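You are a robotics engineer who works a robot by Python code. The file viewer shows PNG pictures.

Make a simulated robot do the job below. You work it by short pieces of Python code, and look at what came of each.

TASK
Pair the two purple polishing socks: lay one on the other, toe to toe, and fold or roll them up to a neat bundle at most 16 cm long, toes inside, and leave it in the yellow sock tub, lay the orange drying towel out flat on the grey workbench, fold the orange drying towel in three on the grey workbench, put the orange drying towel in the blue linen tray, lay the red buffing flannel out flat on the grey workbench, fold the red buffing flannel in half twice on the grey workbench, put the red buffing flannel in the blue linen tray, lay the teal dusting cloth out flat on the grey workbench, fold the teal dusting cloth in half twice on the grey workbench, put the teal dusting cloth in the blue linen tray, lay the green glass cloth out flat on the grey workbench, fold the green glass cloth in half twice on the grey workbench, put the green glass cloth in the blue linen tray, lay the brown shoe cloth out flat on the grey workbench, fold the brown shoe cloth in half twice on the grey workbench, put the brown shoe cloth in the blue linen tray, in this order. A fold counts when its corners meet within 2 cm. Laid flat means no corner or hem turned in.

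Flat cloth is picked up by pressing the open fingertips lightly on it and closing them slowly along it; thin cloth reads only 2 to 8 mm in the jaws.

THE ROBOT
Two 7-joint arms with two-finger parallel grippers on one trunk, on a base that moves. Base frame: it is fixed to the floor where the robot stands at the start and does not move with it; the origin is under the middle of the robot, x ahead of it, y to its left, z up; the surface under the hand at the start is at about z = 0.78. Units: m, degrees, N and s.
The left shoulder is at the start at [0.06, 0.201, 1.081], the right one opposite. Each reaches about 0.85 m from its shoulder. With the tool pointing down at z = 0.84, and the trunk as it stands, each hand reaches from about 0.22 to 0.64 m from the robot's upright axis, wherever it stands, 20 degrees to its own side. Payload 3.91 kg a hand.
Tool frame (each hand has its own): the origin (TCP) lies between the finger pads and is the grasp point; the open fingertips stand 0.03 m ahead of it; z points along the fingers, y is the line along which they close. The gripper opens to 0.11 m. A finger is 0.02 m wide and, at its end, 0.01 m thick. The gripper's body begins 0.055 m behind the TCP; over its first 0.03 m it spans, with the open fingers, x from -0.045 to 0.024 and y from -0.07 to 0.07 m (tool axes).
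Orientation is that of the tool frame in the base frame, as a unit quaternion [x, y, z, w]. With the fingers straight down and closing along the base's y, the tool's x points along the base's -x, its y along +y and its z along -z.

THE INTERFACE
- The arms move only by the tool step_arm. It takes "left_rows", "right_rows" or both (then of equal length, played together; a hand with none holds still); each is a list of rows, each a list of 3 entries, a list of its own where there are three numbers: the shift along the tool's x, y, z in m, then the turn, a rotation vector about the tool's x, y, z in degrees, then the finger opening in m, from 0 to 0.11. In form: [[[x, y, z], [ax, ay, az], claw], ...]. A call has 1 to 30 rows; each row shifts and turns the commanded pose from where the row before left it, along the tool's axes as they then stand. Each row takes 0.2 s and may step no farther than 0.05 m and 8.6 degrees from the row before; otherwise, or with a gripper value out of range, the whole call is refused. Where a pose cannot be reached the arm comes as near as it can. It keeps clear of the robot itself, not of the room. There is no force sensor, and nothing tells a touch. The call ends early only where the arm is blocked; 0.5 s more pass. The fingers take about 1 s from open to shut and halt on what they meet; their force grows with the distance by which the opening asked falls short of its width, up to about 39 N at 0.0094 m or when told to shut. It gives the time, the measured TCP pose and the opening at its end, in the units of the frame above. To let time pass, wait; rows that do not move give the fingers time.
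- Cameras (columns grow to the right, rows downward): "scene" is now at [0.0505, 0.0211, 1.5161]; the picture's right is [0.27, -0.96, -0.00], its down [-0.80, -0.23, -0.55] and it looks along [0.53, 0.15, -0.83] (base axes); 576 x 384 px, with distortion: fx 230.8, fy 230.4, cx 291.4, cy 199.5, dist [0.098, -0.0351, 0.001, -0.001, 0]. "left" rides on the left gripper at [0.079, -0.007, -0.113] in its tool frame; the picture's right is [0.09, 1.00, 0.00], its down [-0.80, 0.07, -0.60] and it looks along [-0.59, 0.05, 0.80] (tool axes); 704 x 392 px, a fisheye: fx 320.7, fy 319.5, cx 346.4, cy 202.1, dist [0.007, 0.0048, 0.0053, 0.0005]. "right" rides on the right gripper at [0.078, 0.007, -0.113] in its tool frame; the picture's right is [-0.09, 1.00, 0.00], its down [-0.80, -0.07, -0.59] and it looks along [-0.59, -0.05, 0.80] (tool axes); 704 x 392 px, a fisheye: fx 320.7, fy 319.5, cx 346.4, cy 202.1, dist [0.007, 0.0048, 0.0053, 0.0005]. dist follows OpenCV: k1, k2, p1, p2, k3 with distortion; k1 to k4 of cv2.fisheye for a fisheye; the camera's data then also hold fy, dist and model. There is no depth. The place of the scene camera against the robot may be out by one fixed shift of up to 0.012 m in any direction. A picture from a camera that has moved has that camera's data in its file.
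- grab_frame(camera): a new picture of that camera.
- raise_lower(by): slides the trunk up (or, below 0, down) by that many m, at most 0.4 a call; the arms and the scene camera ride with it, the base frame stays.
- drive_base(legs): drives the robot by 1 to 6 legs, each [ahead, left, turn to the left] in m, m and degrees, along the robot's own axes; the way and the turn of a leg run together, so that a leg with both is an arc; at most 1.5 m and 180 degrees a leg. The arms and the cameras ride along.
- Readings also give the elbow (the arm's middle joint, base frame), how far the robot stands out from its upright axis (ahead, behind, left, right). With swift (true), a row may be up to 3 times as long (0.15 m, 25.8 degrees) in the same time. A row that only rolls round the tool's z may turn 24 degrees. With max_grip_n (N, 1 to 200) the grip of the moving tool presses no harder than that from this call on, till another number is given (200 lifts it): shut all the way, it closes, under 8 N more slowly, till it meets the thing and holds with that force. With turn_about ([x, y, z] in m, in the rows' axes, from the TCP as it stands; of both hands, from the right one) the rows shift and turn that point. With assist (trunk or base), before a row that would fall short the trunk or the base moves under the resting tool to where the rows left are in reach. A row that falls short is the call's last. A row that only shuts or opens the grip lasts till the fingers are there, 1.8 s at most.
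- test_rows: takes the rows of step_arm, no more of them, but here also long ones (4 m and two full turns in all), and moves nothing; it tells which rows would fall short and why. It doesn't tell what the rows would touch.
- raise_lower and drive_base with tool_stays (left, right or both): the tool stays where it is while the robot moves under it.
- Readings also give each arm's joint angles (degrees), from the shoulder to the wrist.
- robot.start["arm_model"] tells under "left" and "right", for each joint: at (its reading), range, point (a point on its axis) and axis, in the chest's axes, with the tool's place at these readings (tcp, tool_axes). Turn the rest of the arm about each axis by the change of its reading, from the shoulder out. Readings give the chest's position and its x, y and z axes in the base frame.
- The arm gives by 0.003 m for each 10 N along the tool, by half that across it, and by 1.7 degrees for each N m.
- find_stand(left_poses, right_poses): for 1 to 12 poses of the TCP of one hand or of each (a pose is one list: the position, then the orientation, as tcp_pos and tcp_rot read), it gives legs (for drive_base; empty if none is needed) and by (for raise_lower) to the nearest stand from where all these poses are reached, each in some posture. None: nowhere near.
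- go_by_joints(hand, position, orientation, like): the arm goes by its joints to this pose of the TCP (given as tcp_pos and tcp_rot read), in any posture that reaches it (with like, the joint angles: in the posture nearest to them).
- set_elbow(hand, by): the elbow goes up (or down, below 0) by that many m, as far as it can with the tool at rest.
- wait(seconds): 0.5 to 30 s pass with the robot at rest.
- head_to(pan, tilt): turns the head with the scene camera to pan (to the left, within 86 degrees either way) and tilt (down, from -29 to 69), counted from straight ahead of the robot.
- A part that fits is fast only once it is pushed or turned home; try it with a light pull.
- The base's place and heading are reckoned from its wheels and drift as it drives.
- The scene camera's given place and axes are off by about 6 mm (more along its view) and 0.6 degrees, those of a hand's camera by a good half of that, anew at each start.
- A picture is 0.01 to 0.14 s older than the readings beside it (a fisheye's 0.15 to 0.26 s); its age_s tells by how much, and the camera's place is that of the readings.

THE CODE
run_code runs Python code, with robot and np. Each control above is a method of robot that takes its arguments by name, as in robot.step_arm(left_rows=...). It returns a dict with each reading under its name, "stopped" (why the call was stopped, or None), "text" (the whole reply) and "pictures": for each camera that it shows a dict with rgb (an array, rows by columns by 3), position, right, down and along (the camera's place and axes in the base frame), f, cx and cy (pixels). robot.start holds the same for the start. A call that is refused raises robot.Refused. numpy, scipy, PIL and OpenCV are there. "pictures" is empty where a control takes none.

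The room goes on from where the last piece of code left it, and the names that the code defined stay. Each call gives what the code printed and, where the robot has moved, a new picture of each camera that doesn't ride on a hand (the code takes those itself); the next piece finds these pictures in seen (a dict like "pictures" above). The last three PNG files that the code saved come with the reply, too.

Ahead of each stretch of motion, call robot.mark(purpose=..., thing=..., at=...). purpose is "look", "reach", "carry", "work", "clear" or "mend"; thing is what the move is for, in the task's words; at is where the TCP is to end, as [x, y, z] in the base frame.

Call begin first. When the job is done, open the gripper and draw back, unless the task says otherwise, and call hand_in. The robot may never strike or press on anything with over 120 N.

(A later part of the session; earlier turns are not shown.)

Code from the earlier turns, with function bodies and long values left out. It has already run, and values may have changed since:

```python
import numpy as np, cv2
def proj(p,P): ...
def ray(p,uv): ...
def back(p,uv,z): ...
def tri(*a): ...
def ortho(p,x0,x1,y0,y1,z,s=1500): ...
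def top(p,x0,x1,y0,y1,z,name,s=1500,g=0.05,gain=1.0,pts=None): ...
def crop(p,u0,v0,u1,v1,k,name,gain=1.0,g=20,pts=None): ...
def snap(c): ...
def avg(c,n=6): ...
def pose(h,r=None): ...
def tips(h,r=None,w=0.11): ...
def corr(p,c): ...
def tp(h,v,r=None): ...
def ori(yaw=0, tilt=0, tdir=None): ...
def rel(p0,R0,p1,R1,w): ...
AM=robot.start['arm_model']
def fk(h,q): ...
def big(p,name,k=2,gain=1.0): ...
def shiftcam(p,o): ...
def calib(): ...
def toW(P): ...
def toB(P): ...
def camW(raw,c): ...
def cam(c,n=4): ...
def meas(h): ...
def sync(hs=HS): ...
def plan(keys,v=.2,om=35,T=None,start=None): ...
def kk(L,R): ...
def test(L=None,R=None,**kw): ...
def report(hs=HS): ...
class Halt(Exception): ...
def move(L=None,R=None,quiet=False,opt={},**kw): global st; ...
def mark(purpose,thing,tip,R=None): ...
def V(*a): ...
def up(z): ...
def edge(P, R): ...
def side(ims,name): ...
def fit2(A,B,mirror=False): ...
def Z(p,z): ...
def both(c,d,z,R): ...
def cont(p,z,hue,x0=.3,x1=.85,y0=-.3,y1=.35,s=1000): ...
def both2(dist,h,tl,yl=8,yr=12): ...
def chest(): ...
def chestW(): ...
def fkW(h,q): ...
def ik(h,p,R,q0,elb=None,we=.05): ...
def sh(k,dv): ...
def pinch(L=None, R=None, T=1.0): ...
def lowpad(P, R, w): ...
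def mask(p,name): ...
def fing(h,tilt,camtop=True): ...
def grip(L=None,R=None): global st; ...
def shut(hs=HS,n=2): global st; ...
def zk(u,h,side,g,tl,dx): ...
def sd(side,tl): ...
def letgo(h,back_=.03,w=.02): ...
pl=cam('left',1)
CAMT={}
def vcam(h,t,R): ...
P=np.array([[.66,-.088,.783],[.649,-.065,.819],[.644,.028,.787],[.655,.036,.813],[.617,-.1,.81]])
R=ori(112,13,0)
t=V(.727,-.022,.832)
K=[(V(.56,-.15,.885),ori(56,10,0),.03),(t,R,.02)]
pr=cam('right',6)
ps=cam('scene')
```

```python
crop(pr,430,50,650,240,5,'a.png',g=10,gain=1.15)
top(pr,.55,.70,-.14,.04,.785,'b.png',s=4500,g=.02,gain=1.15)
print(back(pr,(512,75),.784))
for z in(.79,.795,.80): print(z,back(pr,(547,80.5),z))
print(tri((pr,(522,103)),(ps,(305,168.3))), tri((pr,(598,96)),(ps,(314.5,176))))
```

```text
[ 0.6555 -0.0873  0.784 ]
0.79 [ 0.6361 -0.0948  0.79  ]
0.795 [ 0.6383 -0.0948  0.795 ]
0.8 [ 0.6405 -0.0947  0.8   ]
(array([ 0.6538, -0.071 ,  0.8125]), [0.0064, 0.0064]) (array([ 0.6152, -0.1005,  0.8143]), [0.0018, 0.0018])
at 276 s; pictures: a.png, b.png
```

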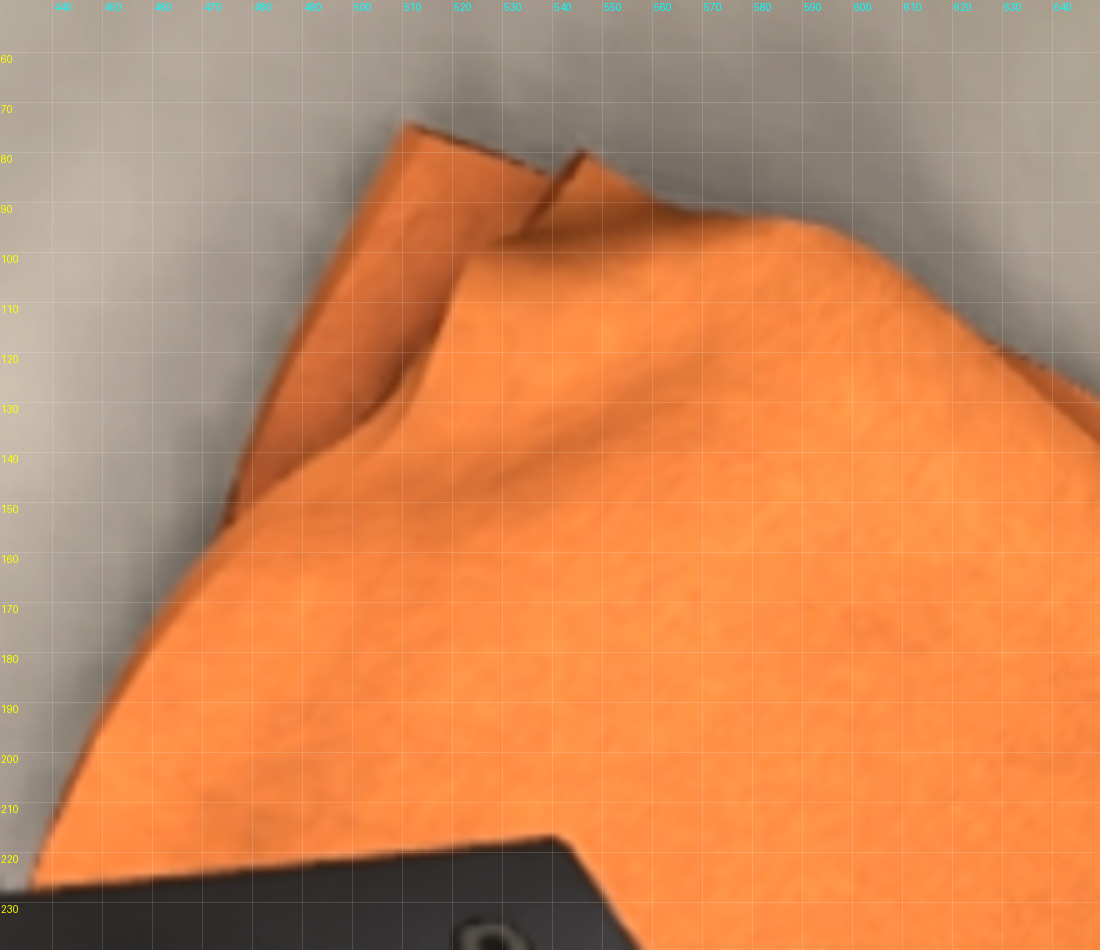

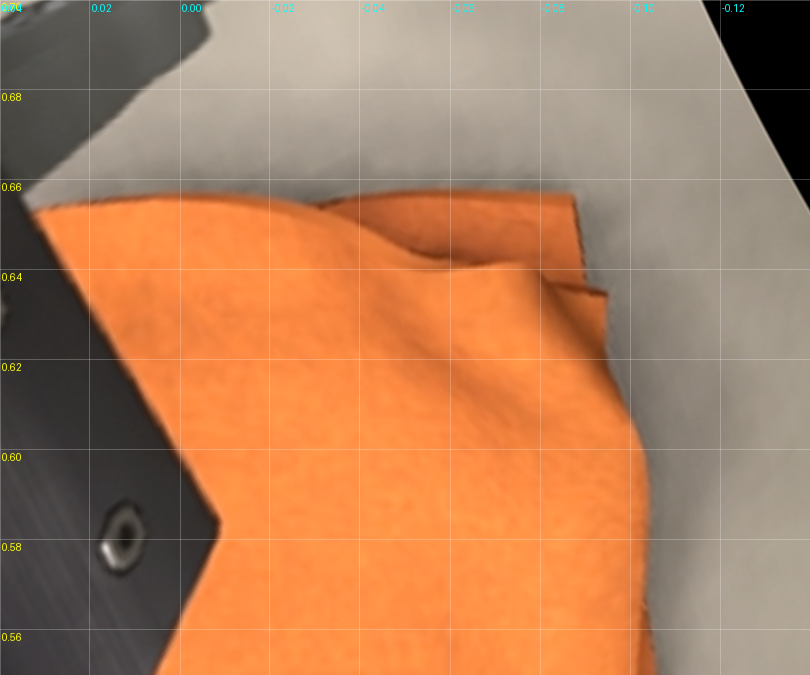

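```python
Rr=ori(120,0); tr=V(.630,-.080,.7895)
Rl=ori(0,40,-90); tl=V(.658,.025,.7945)
KR=[(V(.645,-.073,.842),ori(119,2,0),.024),(Z(tr,.818),Rr,.024),(tr,Rr,.024),(tr,Rr,.024),(Z(tr,.83),Rr,.024)]
KL=[(V(.658,.040,.842),Rl,.012),(V(.658,.028,.824),Rl,.003),(tl,Rl,.003),(tl,Rl,.003),(V(.655,.055,.825),Rl,.02)]
mark('mend','orange drying towel',tr,Rr)
if test(KL,KR): move(KL,KR,v=[.15,.1,.06,.1,.1],T=[0,0,0,.5,0])
pr=cam('right',4); pl=cam('left',4); ps=cam('scene'); big(pr,'a.png'); big(pl,'b.png'); top(ps,.33,.75,-.2,.15,.80,'c.png')
```

```text
test 8 every row is in reach
t 279.2 rows 14
left tip [0.6556 0.0556 0.8238] err mm [ 0.6  0.6 -1.2] deg 0.4 w 0.0198 q [-0.6, 74.0, -9.2, 47.9, 32.9, 63.2, -18.3] elb [0.39 0.23 1.17]
right tip [ 0.6286 -0.0798  0.8309] err mm [-1.4  0.2  0.9] deg 0.4 w 0.0232 q [8.8, 77.9, 49.5, 55.1, -71.2, 78.6, -80.5] elb [ 0.39 -0.27  1.13]
at 279 s; pictures: scene, a.png, b.png, c.png
```

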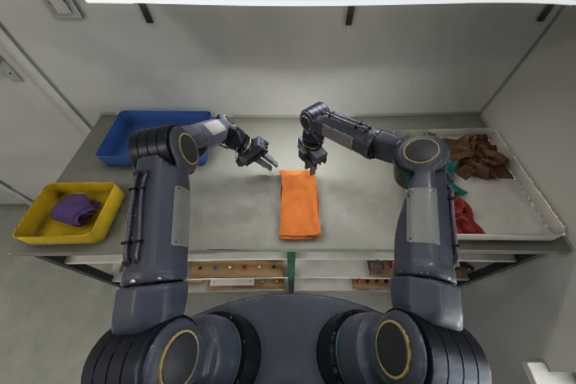

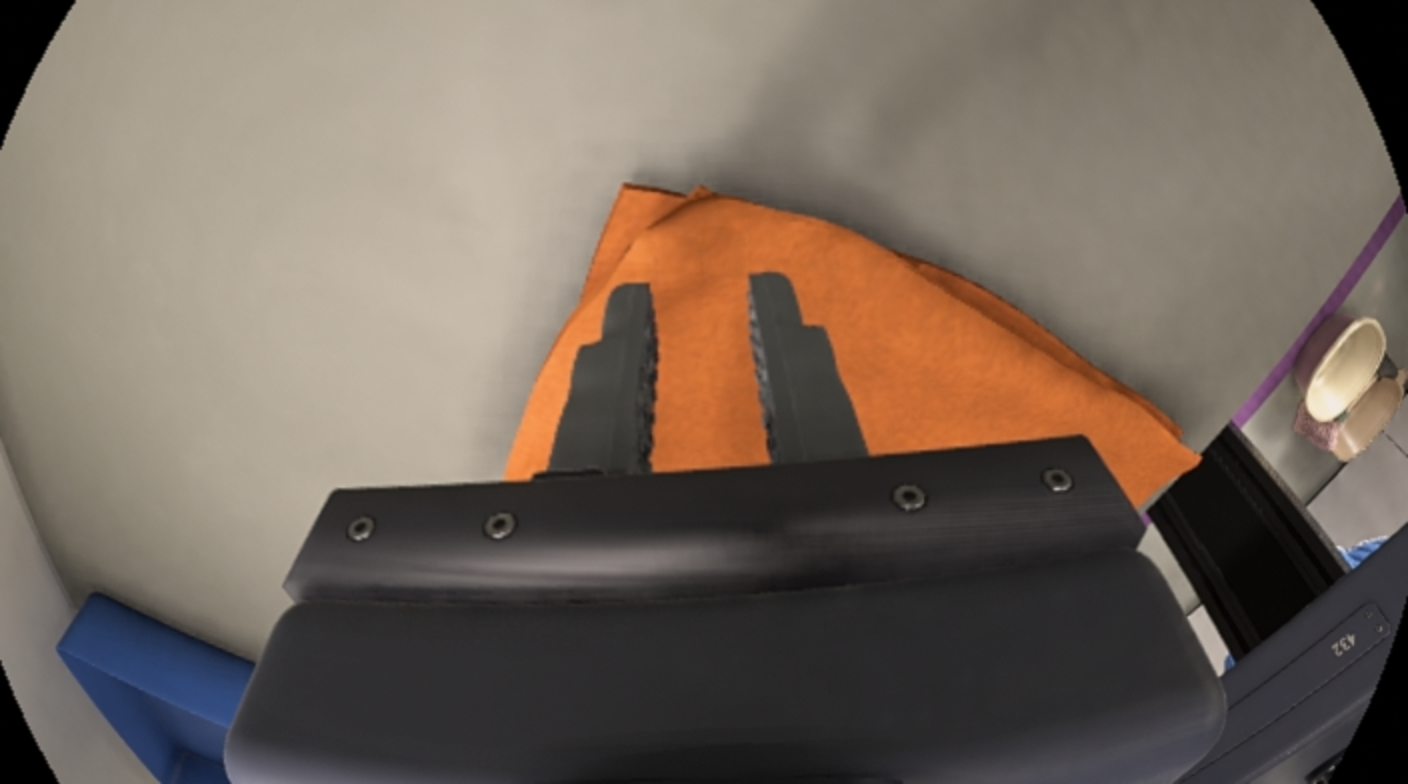

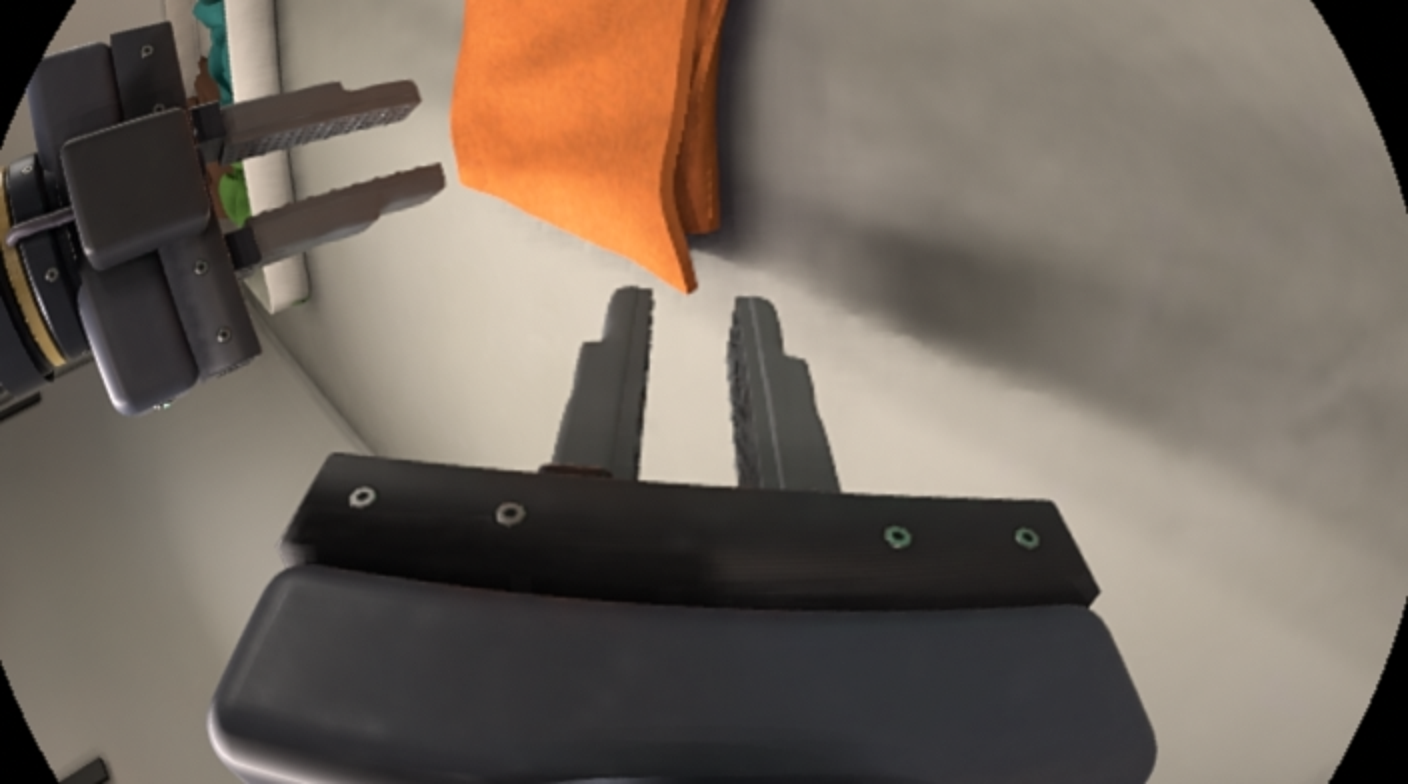

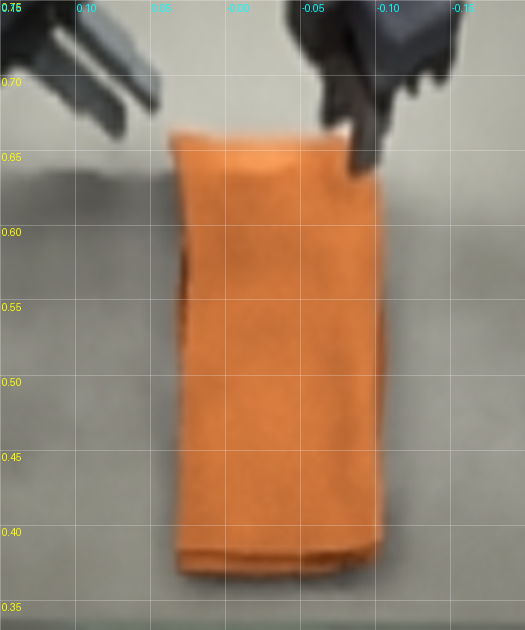

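```python
R=ori(90,14,0); t=V(.392,.018,.828)
K=[(V(.52,-.03,.85),ori(105,6,0),.04),(t,R,.05)]
mark('mend','orange drying towel',t,R)
if test(None,K): move(None,K)
pr=cam('right',5); ps=cam('scene'); big(pr,'a.png',gain=1.15)
pl=cam('left',4); crop(pl,250,30,400,170,6,'b.png',g=10); crop(ps,270,160,330,250,10,'c.png',g=10)
```

```text
test 8 every row is in reach
t 281.9 rows 8
right tip [0.3903 0.0197 0.8291] err mm [-1.7  1.7  1.1] deg 0.4 w 0.0496 q [-0.8, 65.1, 44.0, 115.6, -92.7, 62.5, 16.1] elb [ 0.37 -0.25  1.22]
at 282 s; pictures: scene, a.png, b.png, c.png
```

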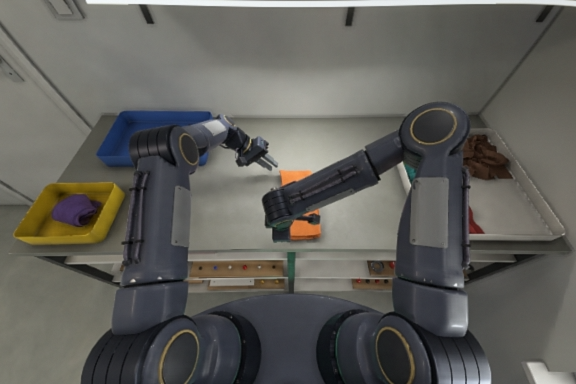

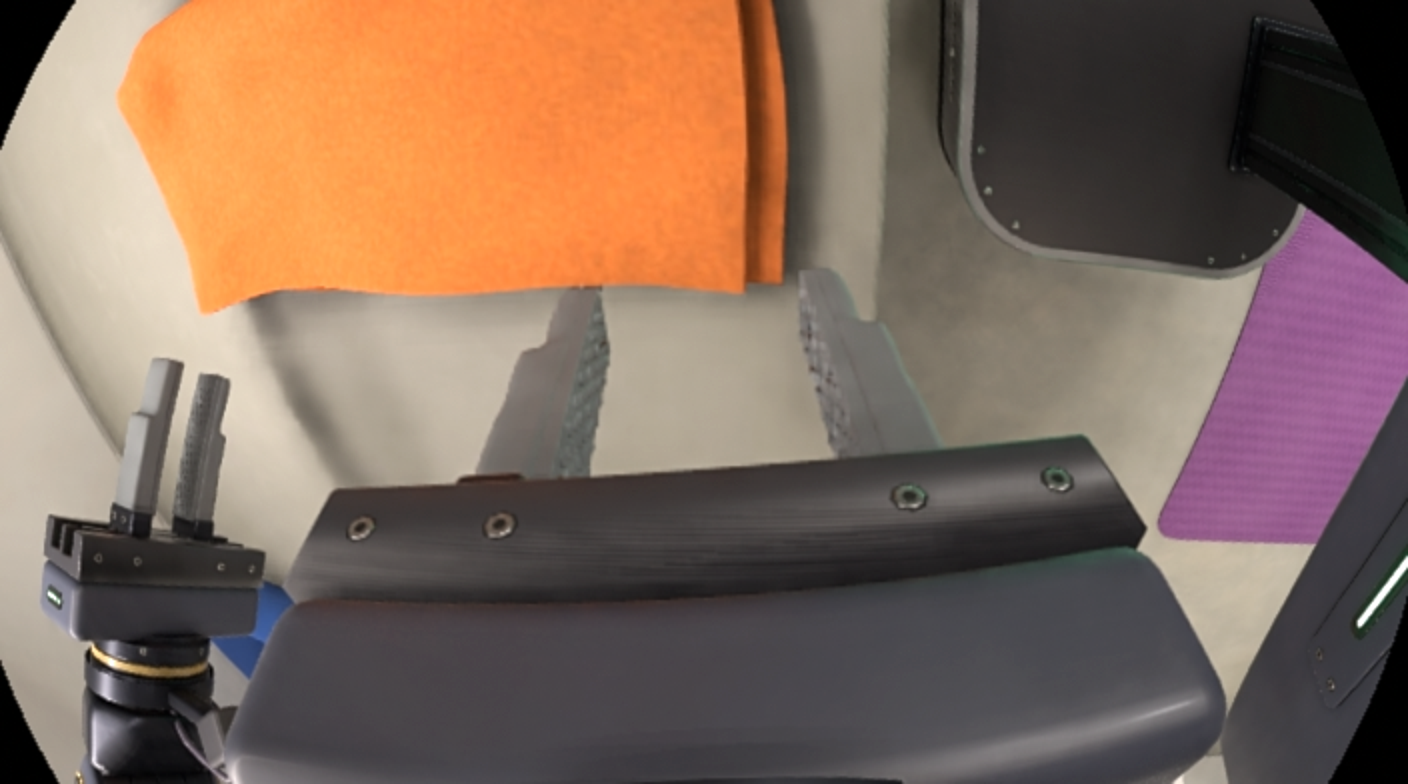

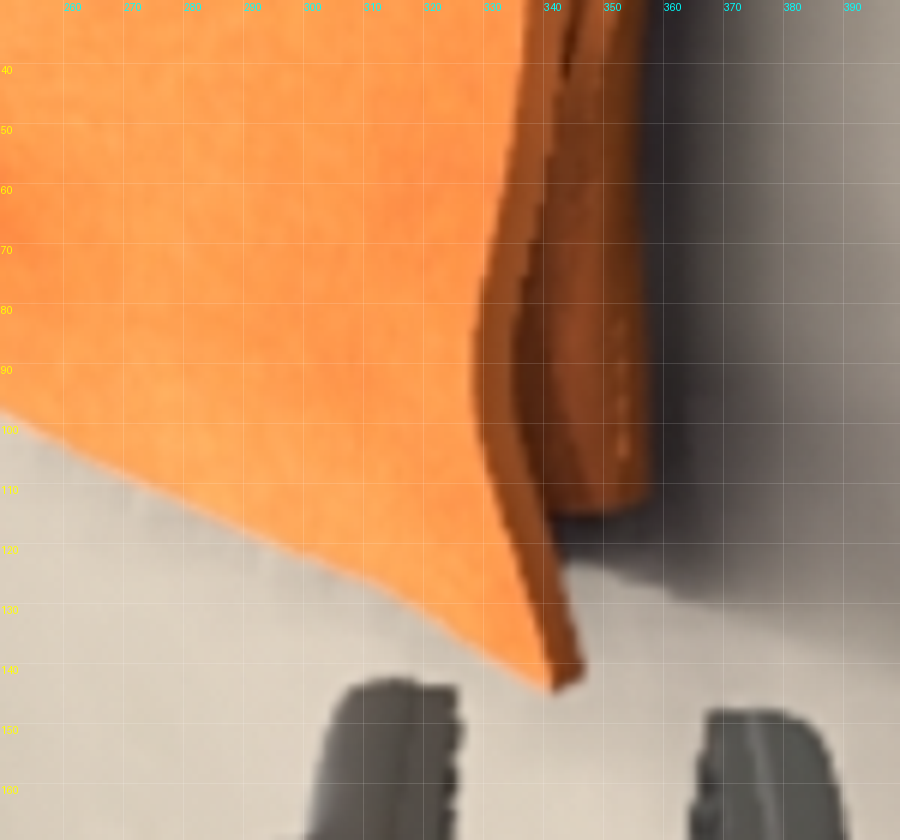

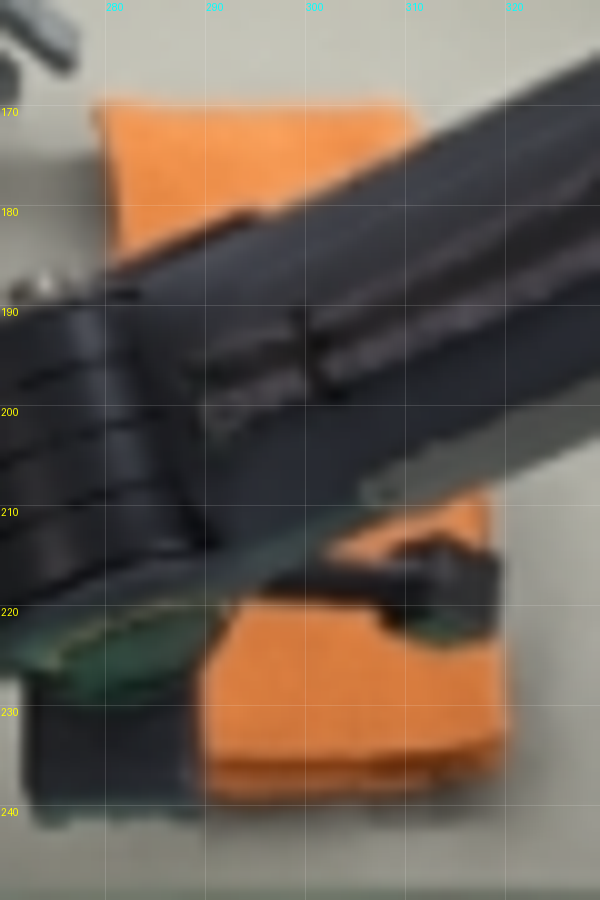

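```python
print('A far',tri((pl,(341.5,144.5)),(ps,(279,169.6))),tri((pl,(341.5,144.5)),(pr,(102,156.5))))
for z in (.783,.787): print('cr2 far',back(pl,(357,112),z),back(pl,(350,115),z))
print('A near',tri((pr,(371.5,146.5)),(ps,(278.5,234.3))),'B near',tri((pr,(390.5,141.5)),(ps,(278.5,239))))
crop(pr,300,60,430,170,8,'a.png',g=10)
```

```text
A far (array([0.6581, 0.0361, 0.8053]), [0.0008, 0.0008]) (array([0.6571, 0.0375, 0.8045]), [0.0025, 0.0025])
cr2 far [0.6452 0.028  0.783 ] [0.649  0.0226 0.783 ]
cr2 far [0.6434 0.0309 0.787 ] [0.6472 0.0256 0.787 ]
A near (array([0.3856, 0.0332, 0.7974]), [0.0003, 0.0003]) B near (array([0.3745, 0.0339, 0.7868]), [0.0006, 0.0006])
at 282 s; pictures: a.png
```

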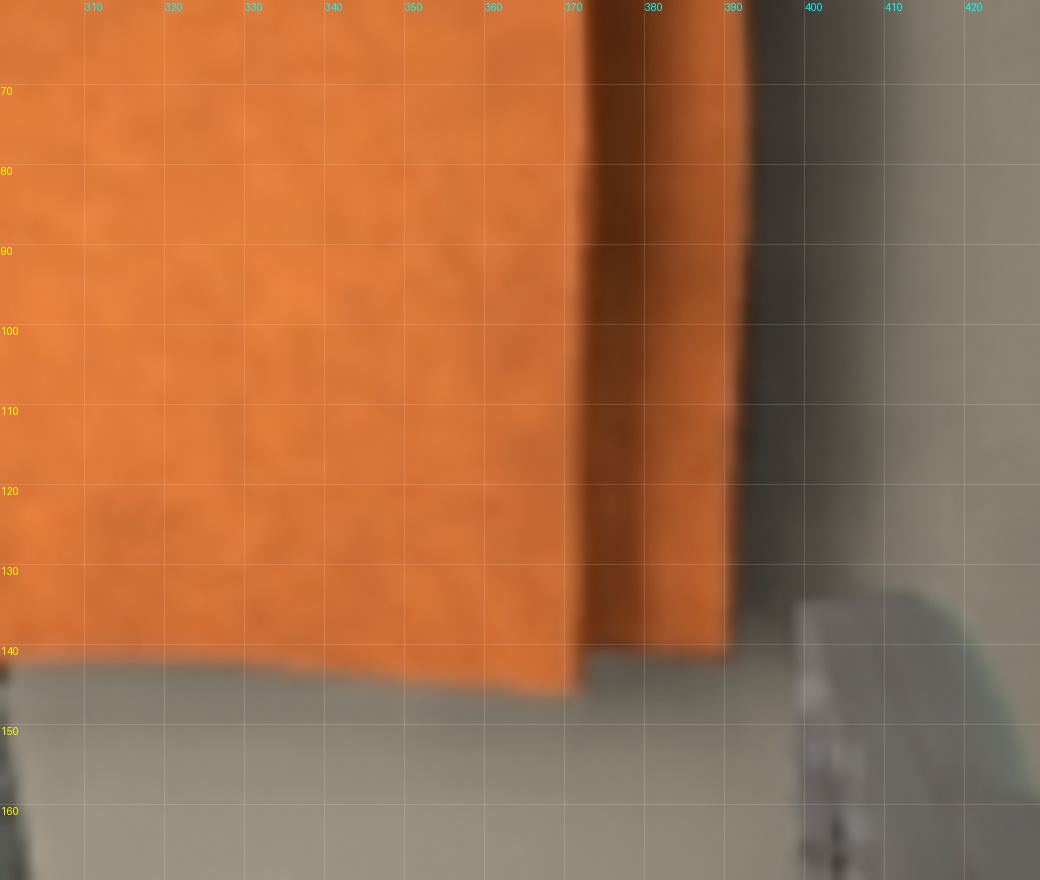

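```python
tl_=13; R=ori(90,tl_,0); a=V(np.cos(np.radians(tl_)),0,np.sin(np.radians(tl_)))
n=V(.3735,.018,.7825)
K=[(n+a*.025+V(-.002,0,.014),R,.05),(n+a*.025,R,.05),(n+a*.0175,R,.035)]
mark('mend','orange drying towel',K[-1][0],R)
move(None,K,v=[.08,.04,.02],T=[0,.4,.8])
pr=cam('right',4); big(pr,'a.png',gain=1.15)
pl=cam('left',4); crop(pl,250,30,400,170,6,'b.png',g=10)
```

```text
t 284.0 rows 9
right tip [0.3905 0.0178 0.7858] err mm [-0.  -0.2 -0.6] deg 0.5 w 0.0343 q [-0.9, 70.4, 39.1, 113.7, -97.8, 59.7, 18.4] elb [ 0.38 -0.24  1.19]
at 284 s; pictures: scene, a.png, b.png
```

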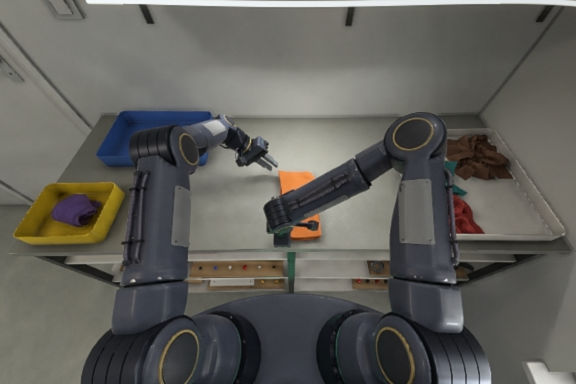

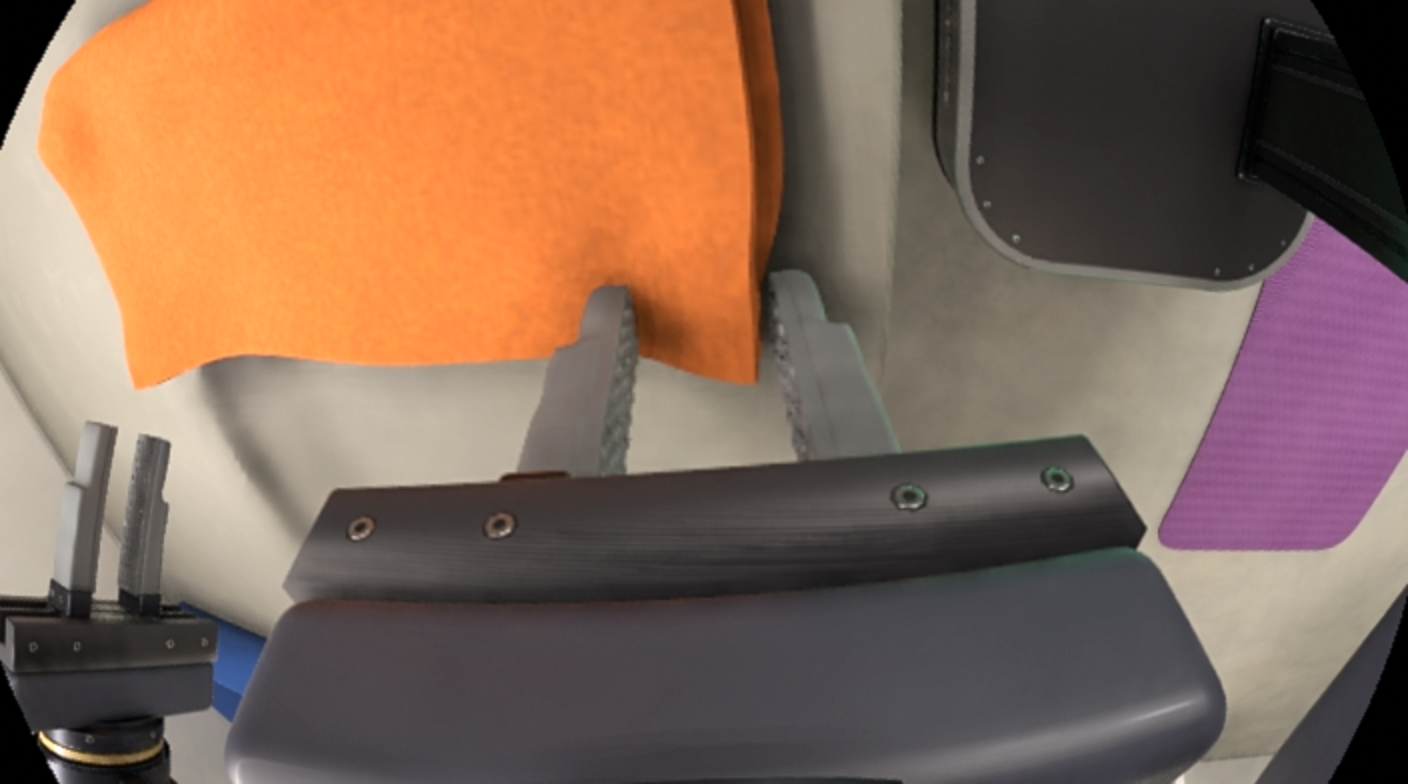

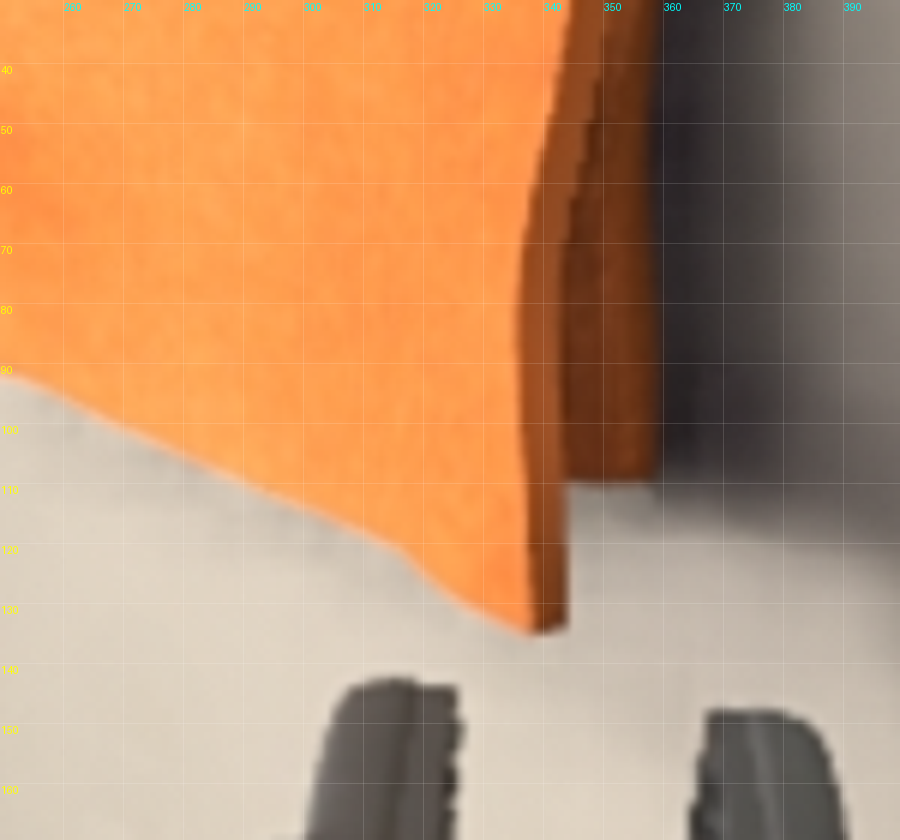

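```python
R9=ori(90,0); yp=-.052
KR=[(V(.392,.016,.822),None,.04),(V(.50,-.055,.845),ori(90,5,0),.042),(V(.60,yp,.84),R9,.042),(V(.618,yp,.825),R9,.042)]
KL=[(V(.645,.085,.84),ori(5,33,-90),.025),(V(.55,.135,.86),ori(35,15,-90),.035),(V(.44,.04,.855),ori(72,5,-90),.042),(V(.414,yp,.828),R9,.042)]
test(KL,KR,om=40)
def swing(c,d,a,tl=0):
    u=V(np.cos(np.radians(a)),np.sin(np.radians(a)),0); R=ori(90+a,tl,0)
    return (c-u*d/2,R),(c+u*d/2,R)
S=[swing(V(.516,yp,.79),.175,0),swing(V(.516,yp,.85),.17,0),swing(V(.52,-.03,.90),.17,-30),swing(V(.53,-.01,.92),.17,-60),swing(V(.55,0,.93),.17,-90,5),swing(V(.76,0,.89),.17,-90,22),swing(V(.76,0,.793),.175,-90,20)]
test(KL+[s[0] for s in S],KR+[s[1] for s in S],om=40)
```

```text
test 15 every row is in reach
test 44 every row is in reach
at 284 s; pictures: scene
```

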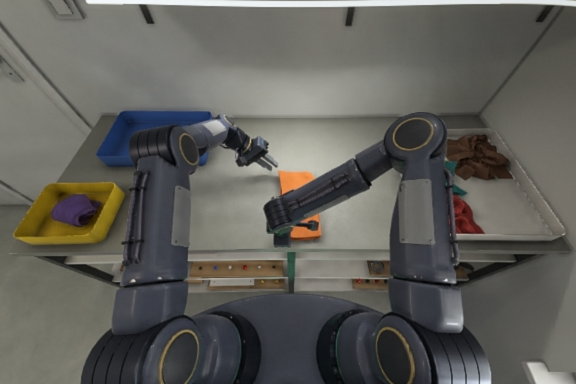

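```python
K=[(V(.392,.017,.815),None,.038),(V(.44,-.04,.845),ori(90,8,0),.042),(V(.53,-.06,.85),ori(90,3,0),.042)]
mark('clear','orange drying towel',K[-1][0],K[-1][1])
move(None,K,v=[.08,.15,.2])
pr=cam('right',5); ps=cam('scene',6); pl=cam('left',4)
big(pr,'a.png',gain=1.1); crop(pl,200,0,400,170,5,'b.png',g=10); crop(ps,270,160,330,250,10,'c.png',g=10)
```

```text
t 286.1 rows 8
right tip [ 0.5301 -0.0601  0.85  ] err mm [ 0.1 -0.1  0. ] deg 0.2 w 0.0424 q [12.7, 65.8, 47.8, 86.2, -71.7, 69.4, -30.5] elb [ 0.37 -0.31  1.19]
at 286 s; pictures: scene, a.png, b.png, c.png
```

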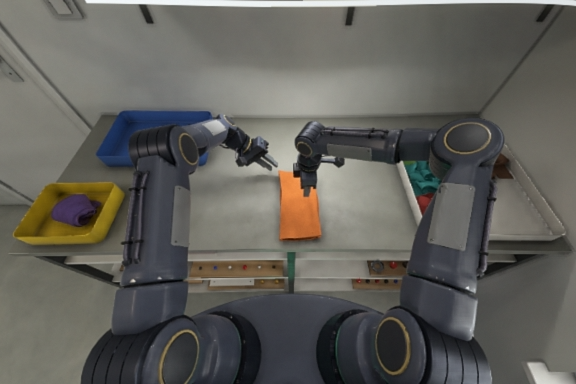

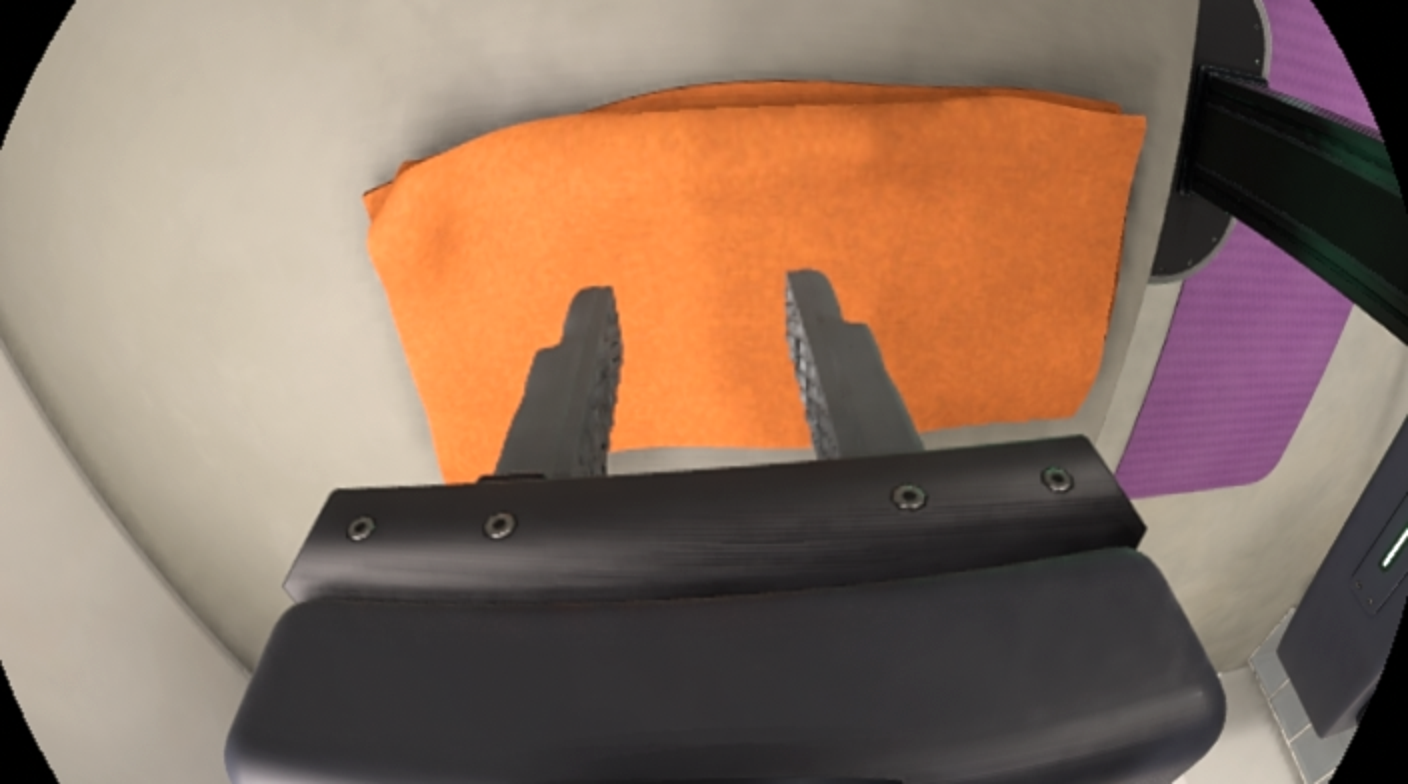

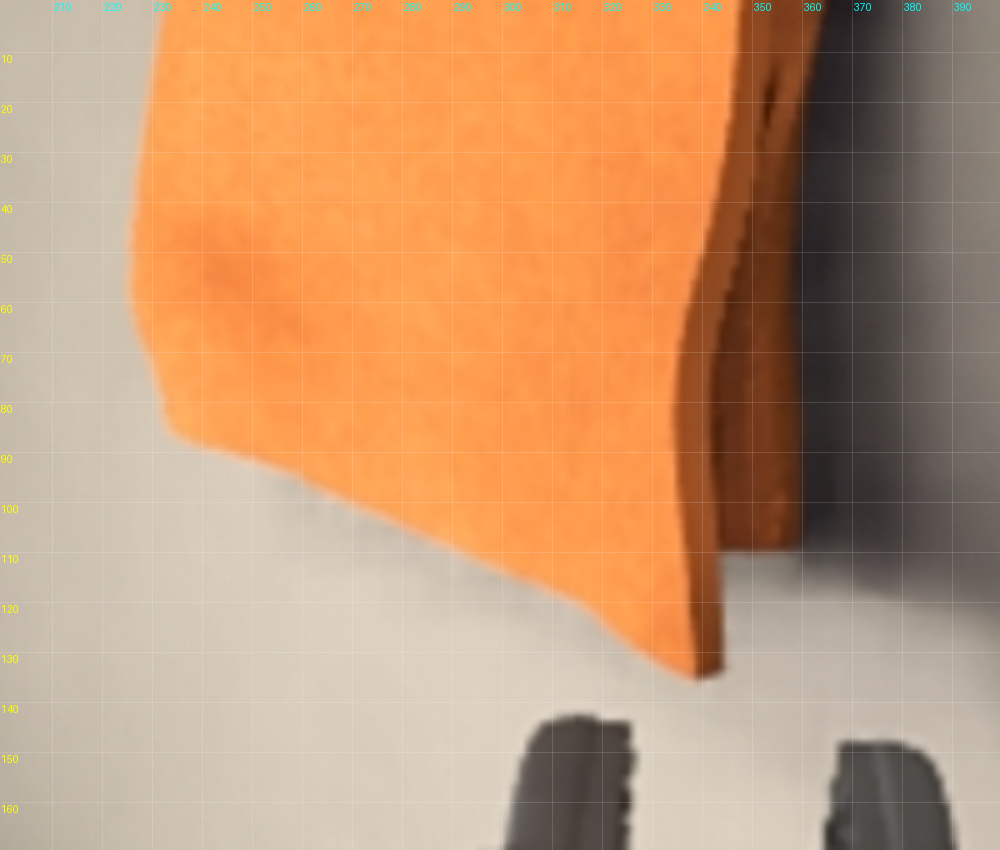

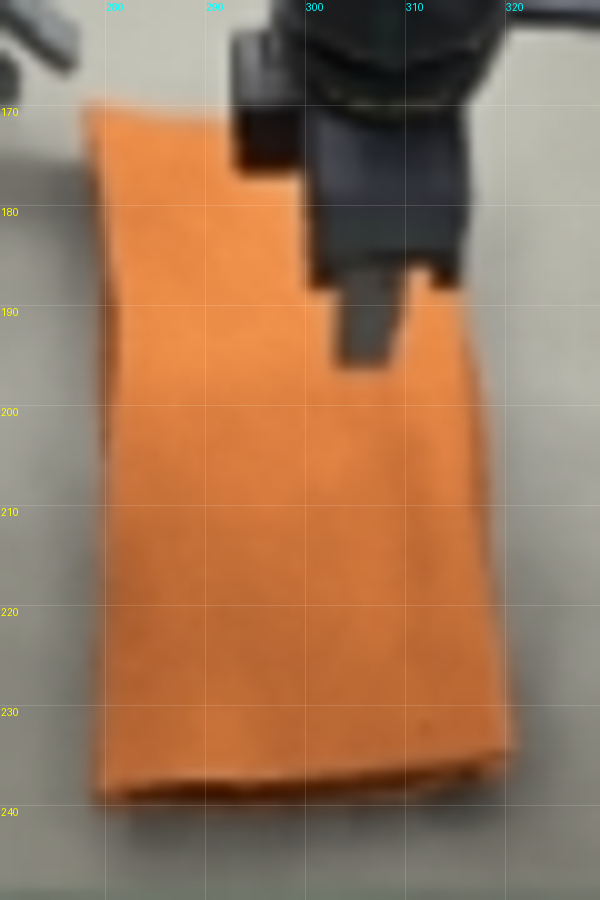

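```python
print('A far',tri((pl,(338,135.5)),(ps,(277.8,169.8))))
for z in (.783,.787): print('cr2 far',back(pl,(359,109),z))
print('C far',back(pr,(182,98.5),.784),'cr1 far',back(pr,(202,81),.795),'loop',back(pr,(184,120),.808))
print('cr1 near',tri((pr,(572.5,58.5)),(ps,(320.8,234.3))),'C near',back(pr,(560,53),.784))
print('A near',tri((pr,(540,207)),(ps,(279,238))))
top(pr,.35,.69,-.14,.06,.797,'a.png',s=2800,g=.02,gain=1.1)
```

```text
A far (array([0.6482, 0.04  , 0.8147]), [0.0004, 0.0004])
cr2 far [0.6426 0.0291 0.783 ]
cr2 far [0.6409 0.032  0.787 ]
C far [ 0.6577 -0.0829  0.784 ] cr1 far [ 0.6308 -0.0953  0.795 ] loop [ 0.6457 -0.0734  0.808 ]
cr1 near (array([ 0.3823, -0.1035,  0.8032]), [0.0017, 0.0017]) C near [ 0.3809 -0.1015  0.784 ]
A near (array([0.3739, 0.0305, 0.7932]), [0.001, 0.001])
at 286 s; pictures: a.png
```

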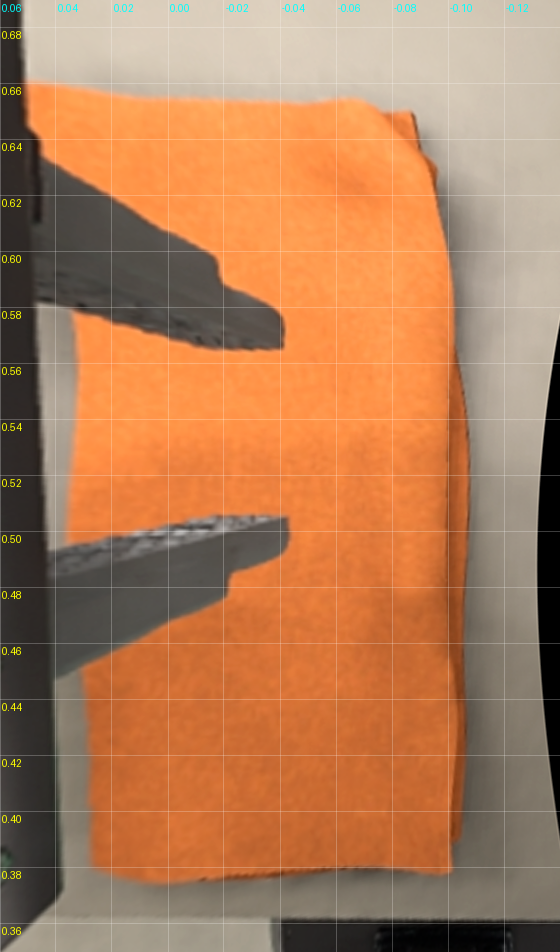

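```python
w=.036; yy=-.093
KR=[(V(.62,-.088,.835),R9,w),(V(.625+w/2,yy,.808),R9,w),(V(.630+w/2,yy,.7935),R9,w),(V(.646+w/2,yy+.002,.7930),R9,w)]
KL=[(V(.63,.095,.845),ori(8,30,-90),.025),(V(.55,.135,.86),ori(30,18,-90),.035),(V(.48,.11,.86),ori(50,12,-90),.042),(V(.43,.04,.85),ori(72,5,-90),.042)]
mark('mend','orange drying towel',KR[-1][0],R9)
if test(KL,KR): move(KL,KR,T=[0,0,.5,.7])
pr=cam('right',4); ps=cam('scene'); big(pr,'a.png',gain=1.1)
```

```text
test 14 every row is in reach
t 289.2 rows 14
left tip [0.429  0.0417 0.8508] err mm [-1.   1.7  0.8] deg 0.2 w 0.0418 q [-52.3, 56.6, -43.3, 106.5, 35.6, 37.9, 64.2] elb [0.24 0.05 1.33]
right tip [ 0.6642 -0.0928  0.7934] err mm [ 0.2 -1.8  0.4] deg 0.3 w 0.0367 q [5.3, 84.8, 45.8, 39.7, -69.4, 77.4, -60.3] elb [ 0.4  -0.24  1.1 ]
at 289 s; pictures: scene, a.png
```

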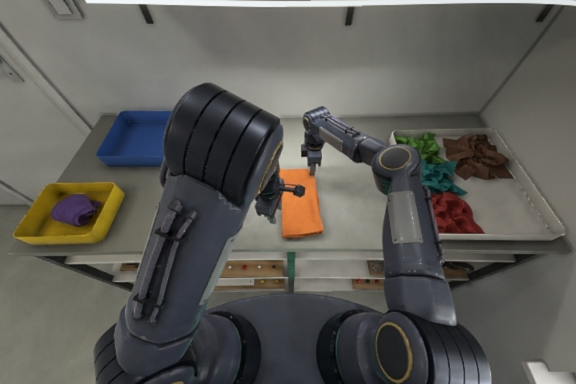

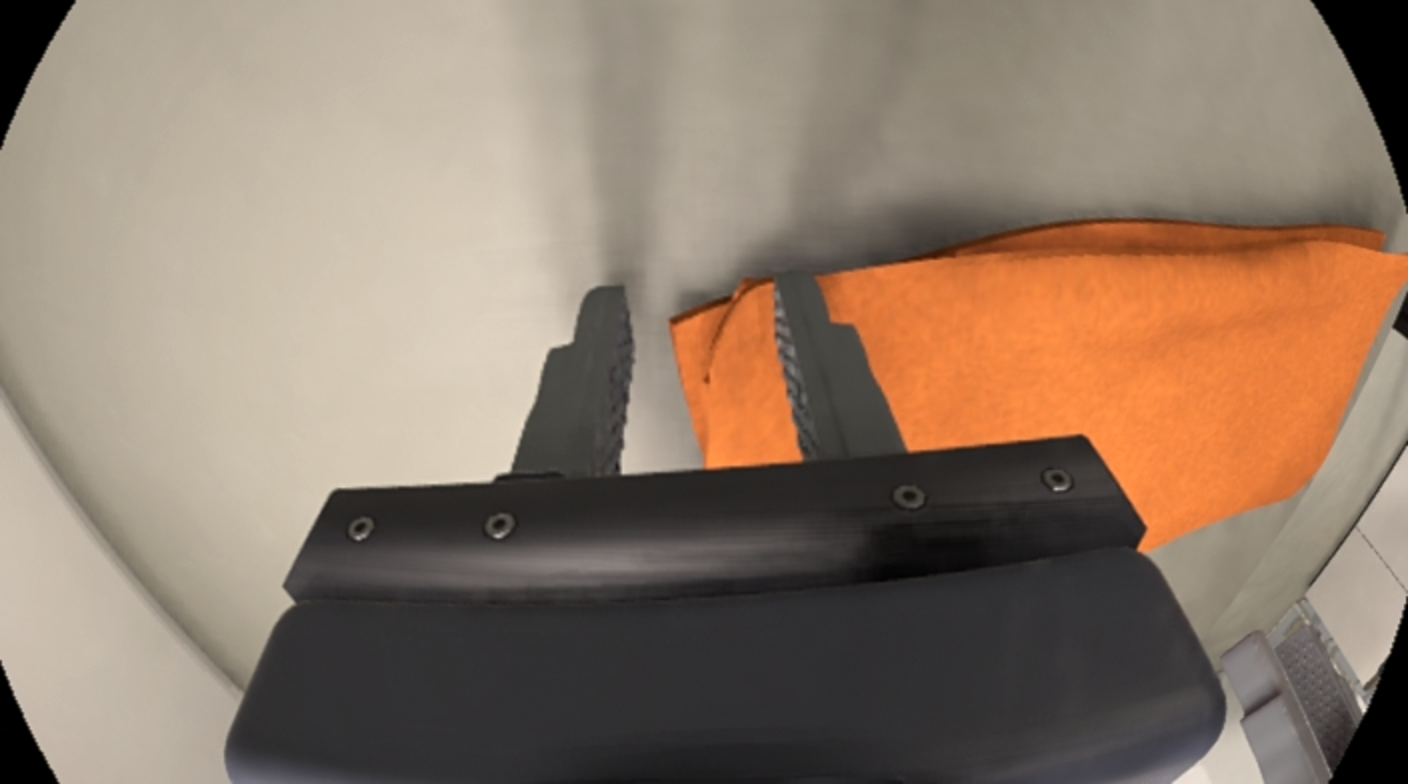

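```python
print('C far',back(pr,(336,161),.784),'cr1',back(pr,(372,140),.792))
KR=[(V(.663,-.088,.815),R9,.038),(V(.632,-.05,.84),R9,.042)]
KL=[(V(.425,0,.846),ori(81,3,-90),.042),(V(.42,-.045,.84),R9,.042)]
mark('reach','orange drying towel',KR[-1][0],R9)
if test(KL,KR): move(KL,KR)
pr=cam('right',4); pl=cam('left',4); ps=cam('scene'); big(pr,'a.png',gain=1.1); big(pl,'b.png')
side([top(p,.35,.70,-.14,.08,.795,None,s=2500,g=.02) for p in(pl,pr)],'c.png')
```

```text
C far [ 0.6724 -0.0828  0.784 ] cr1 [ 0.6524 -0.0976  0.792 ]
test 4 every row is in reach
t 291.0 rows 4
left tip [ 0.4196 -0.0423  0.842 ] err mm [-0.4  2.7  2. ] deg 0.2 w 0.0418 q [-65.2, 68.8, -47.0, 97.1, 40.2, 45.7, 94.3] elb [ 0.19 -0.03  1.3 ]
right tip [ 0.6326 -0.0524  0.8382] err mm [ 0.6 -2.4 -1.8] deg 0.4 w 0.0456 q [3.9, 79.2, 47.6, 50.7, -69.2, 79.1, -50.1] elb [ 0.4  -0.24  1.14]
at 291 s; pictures: scene, a.png, b.png, c.png
```

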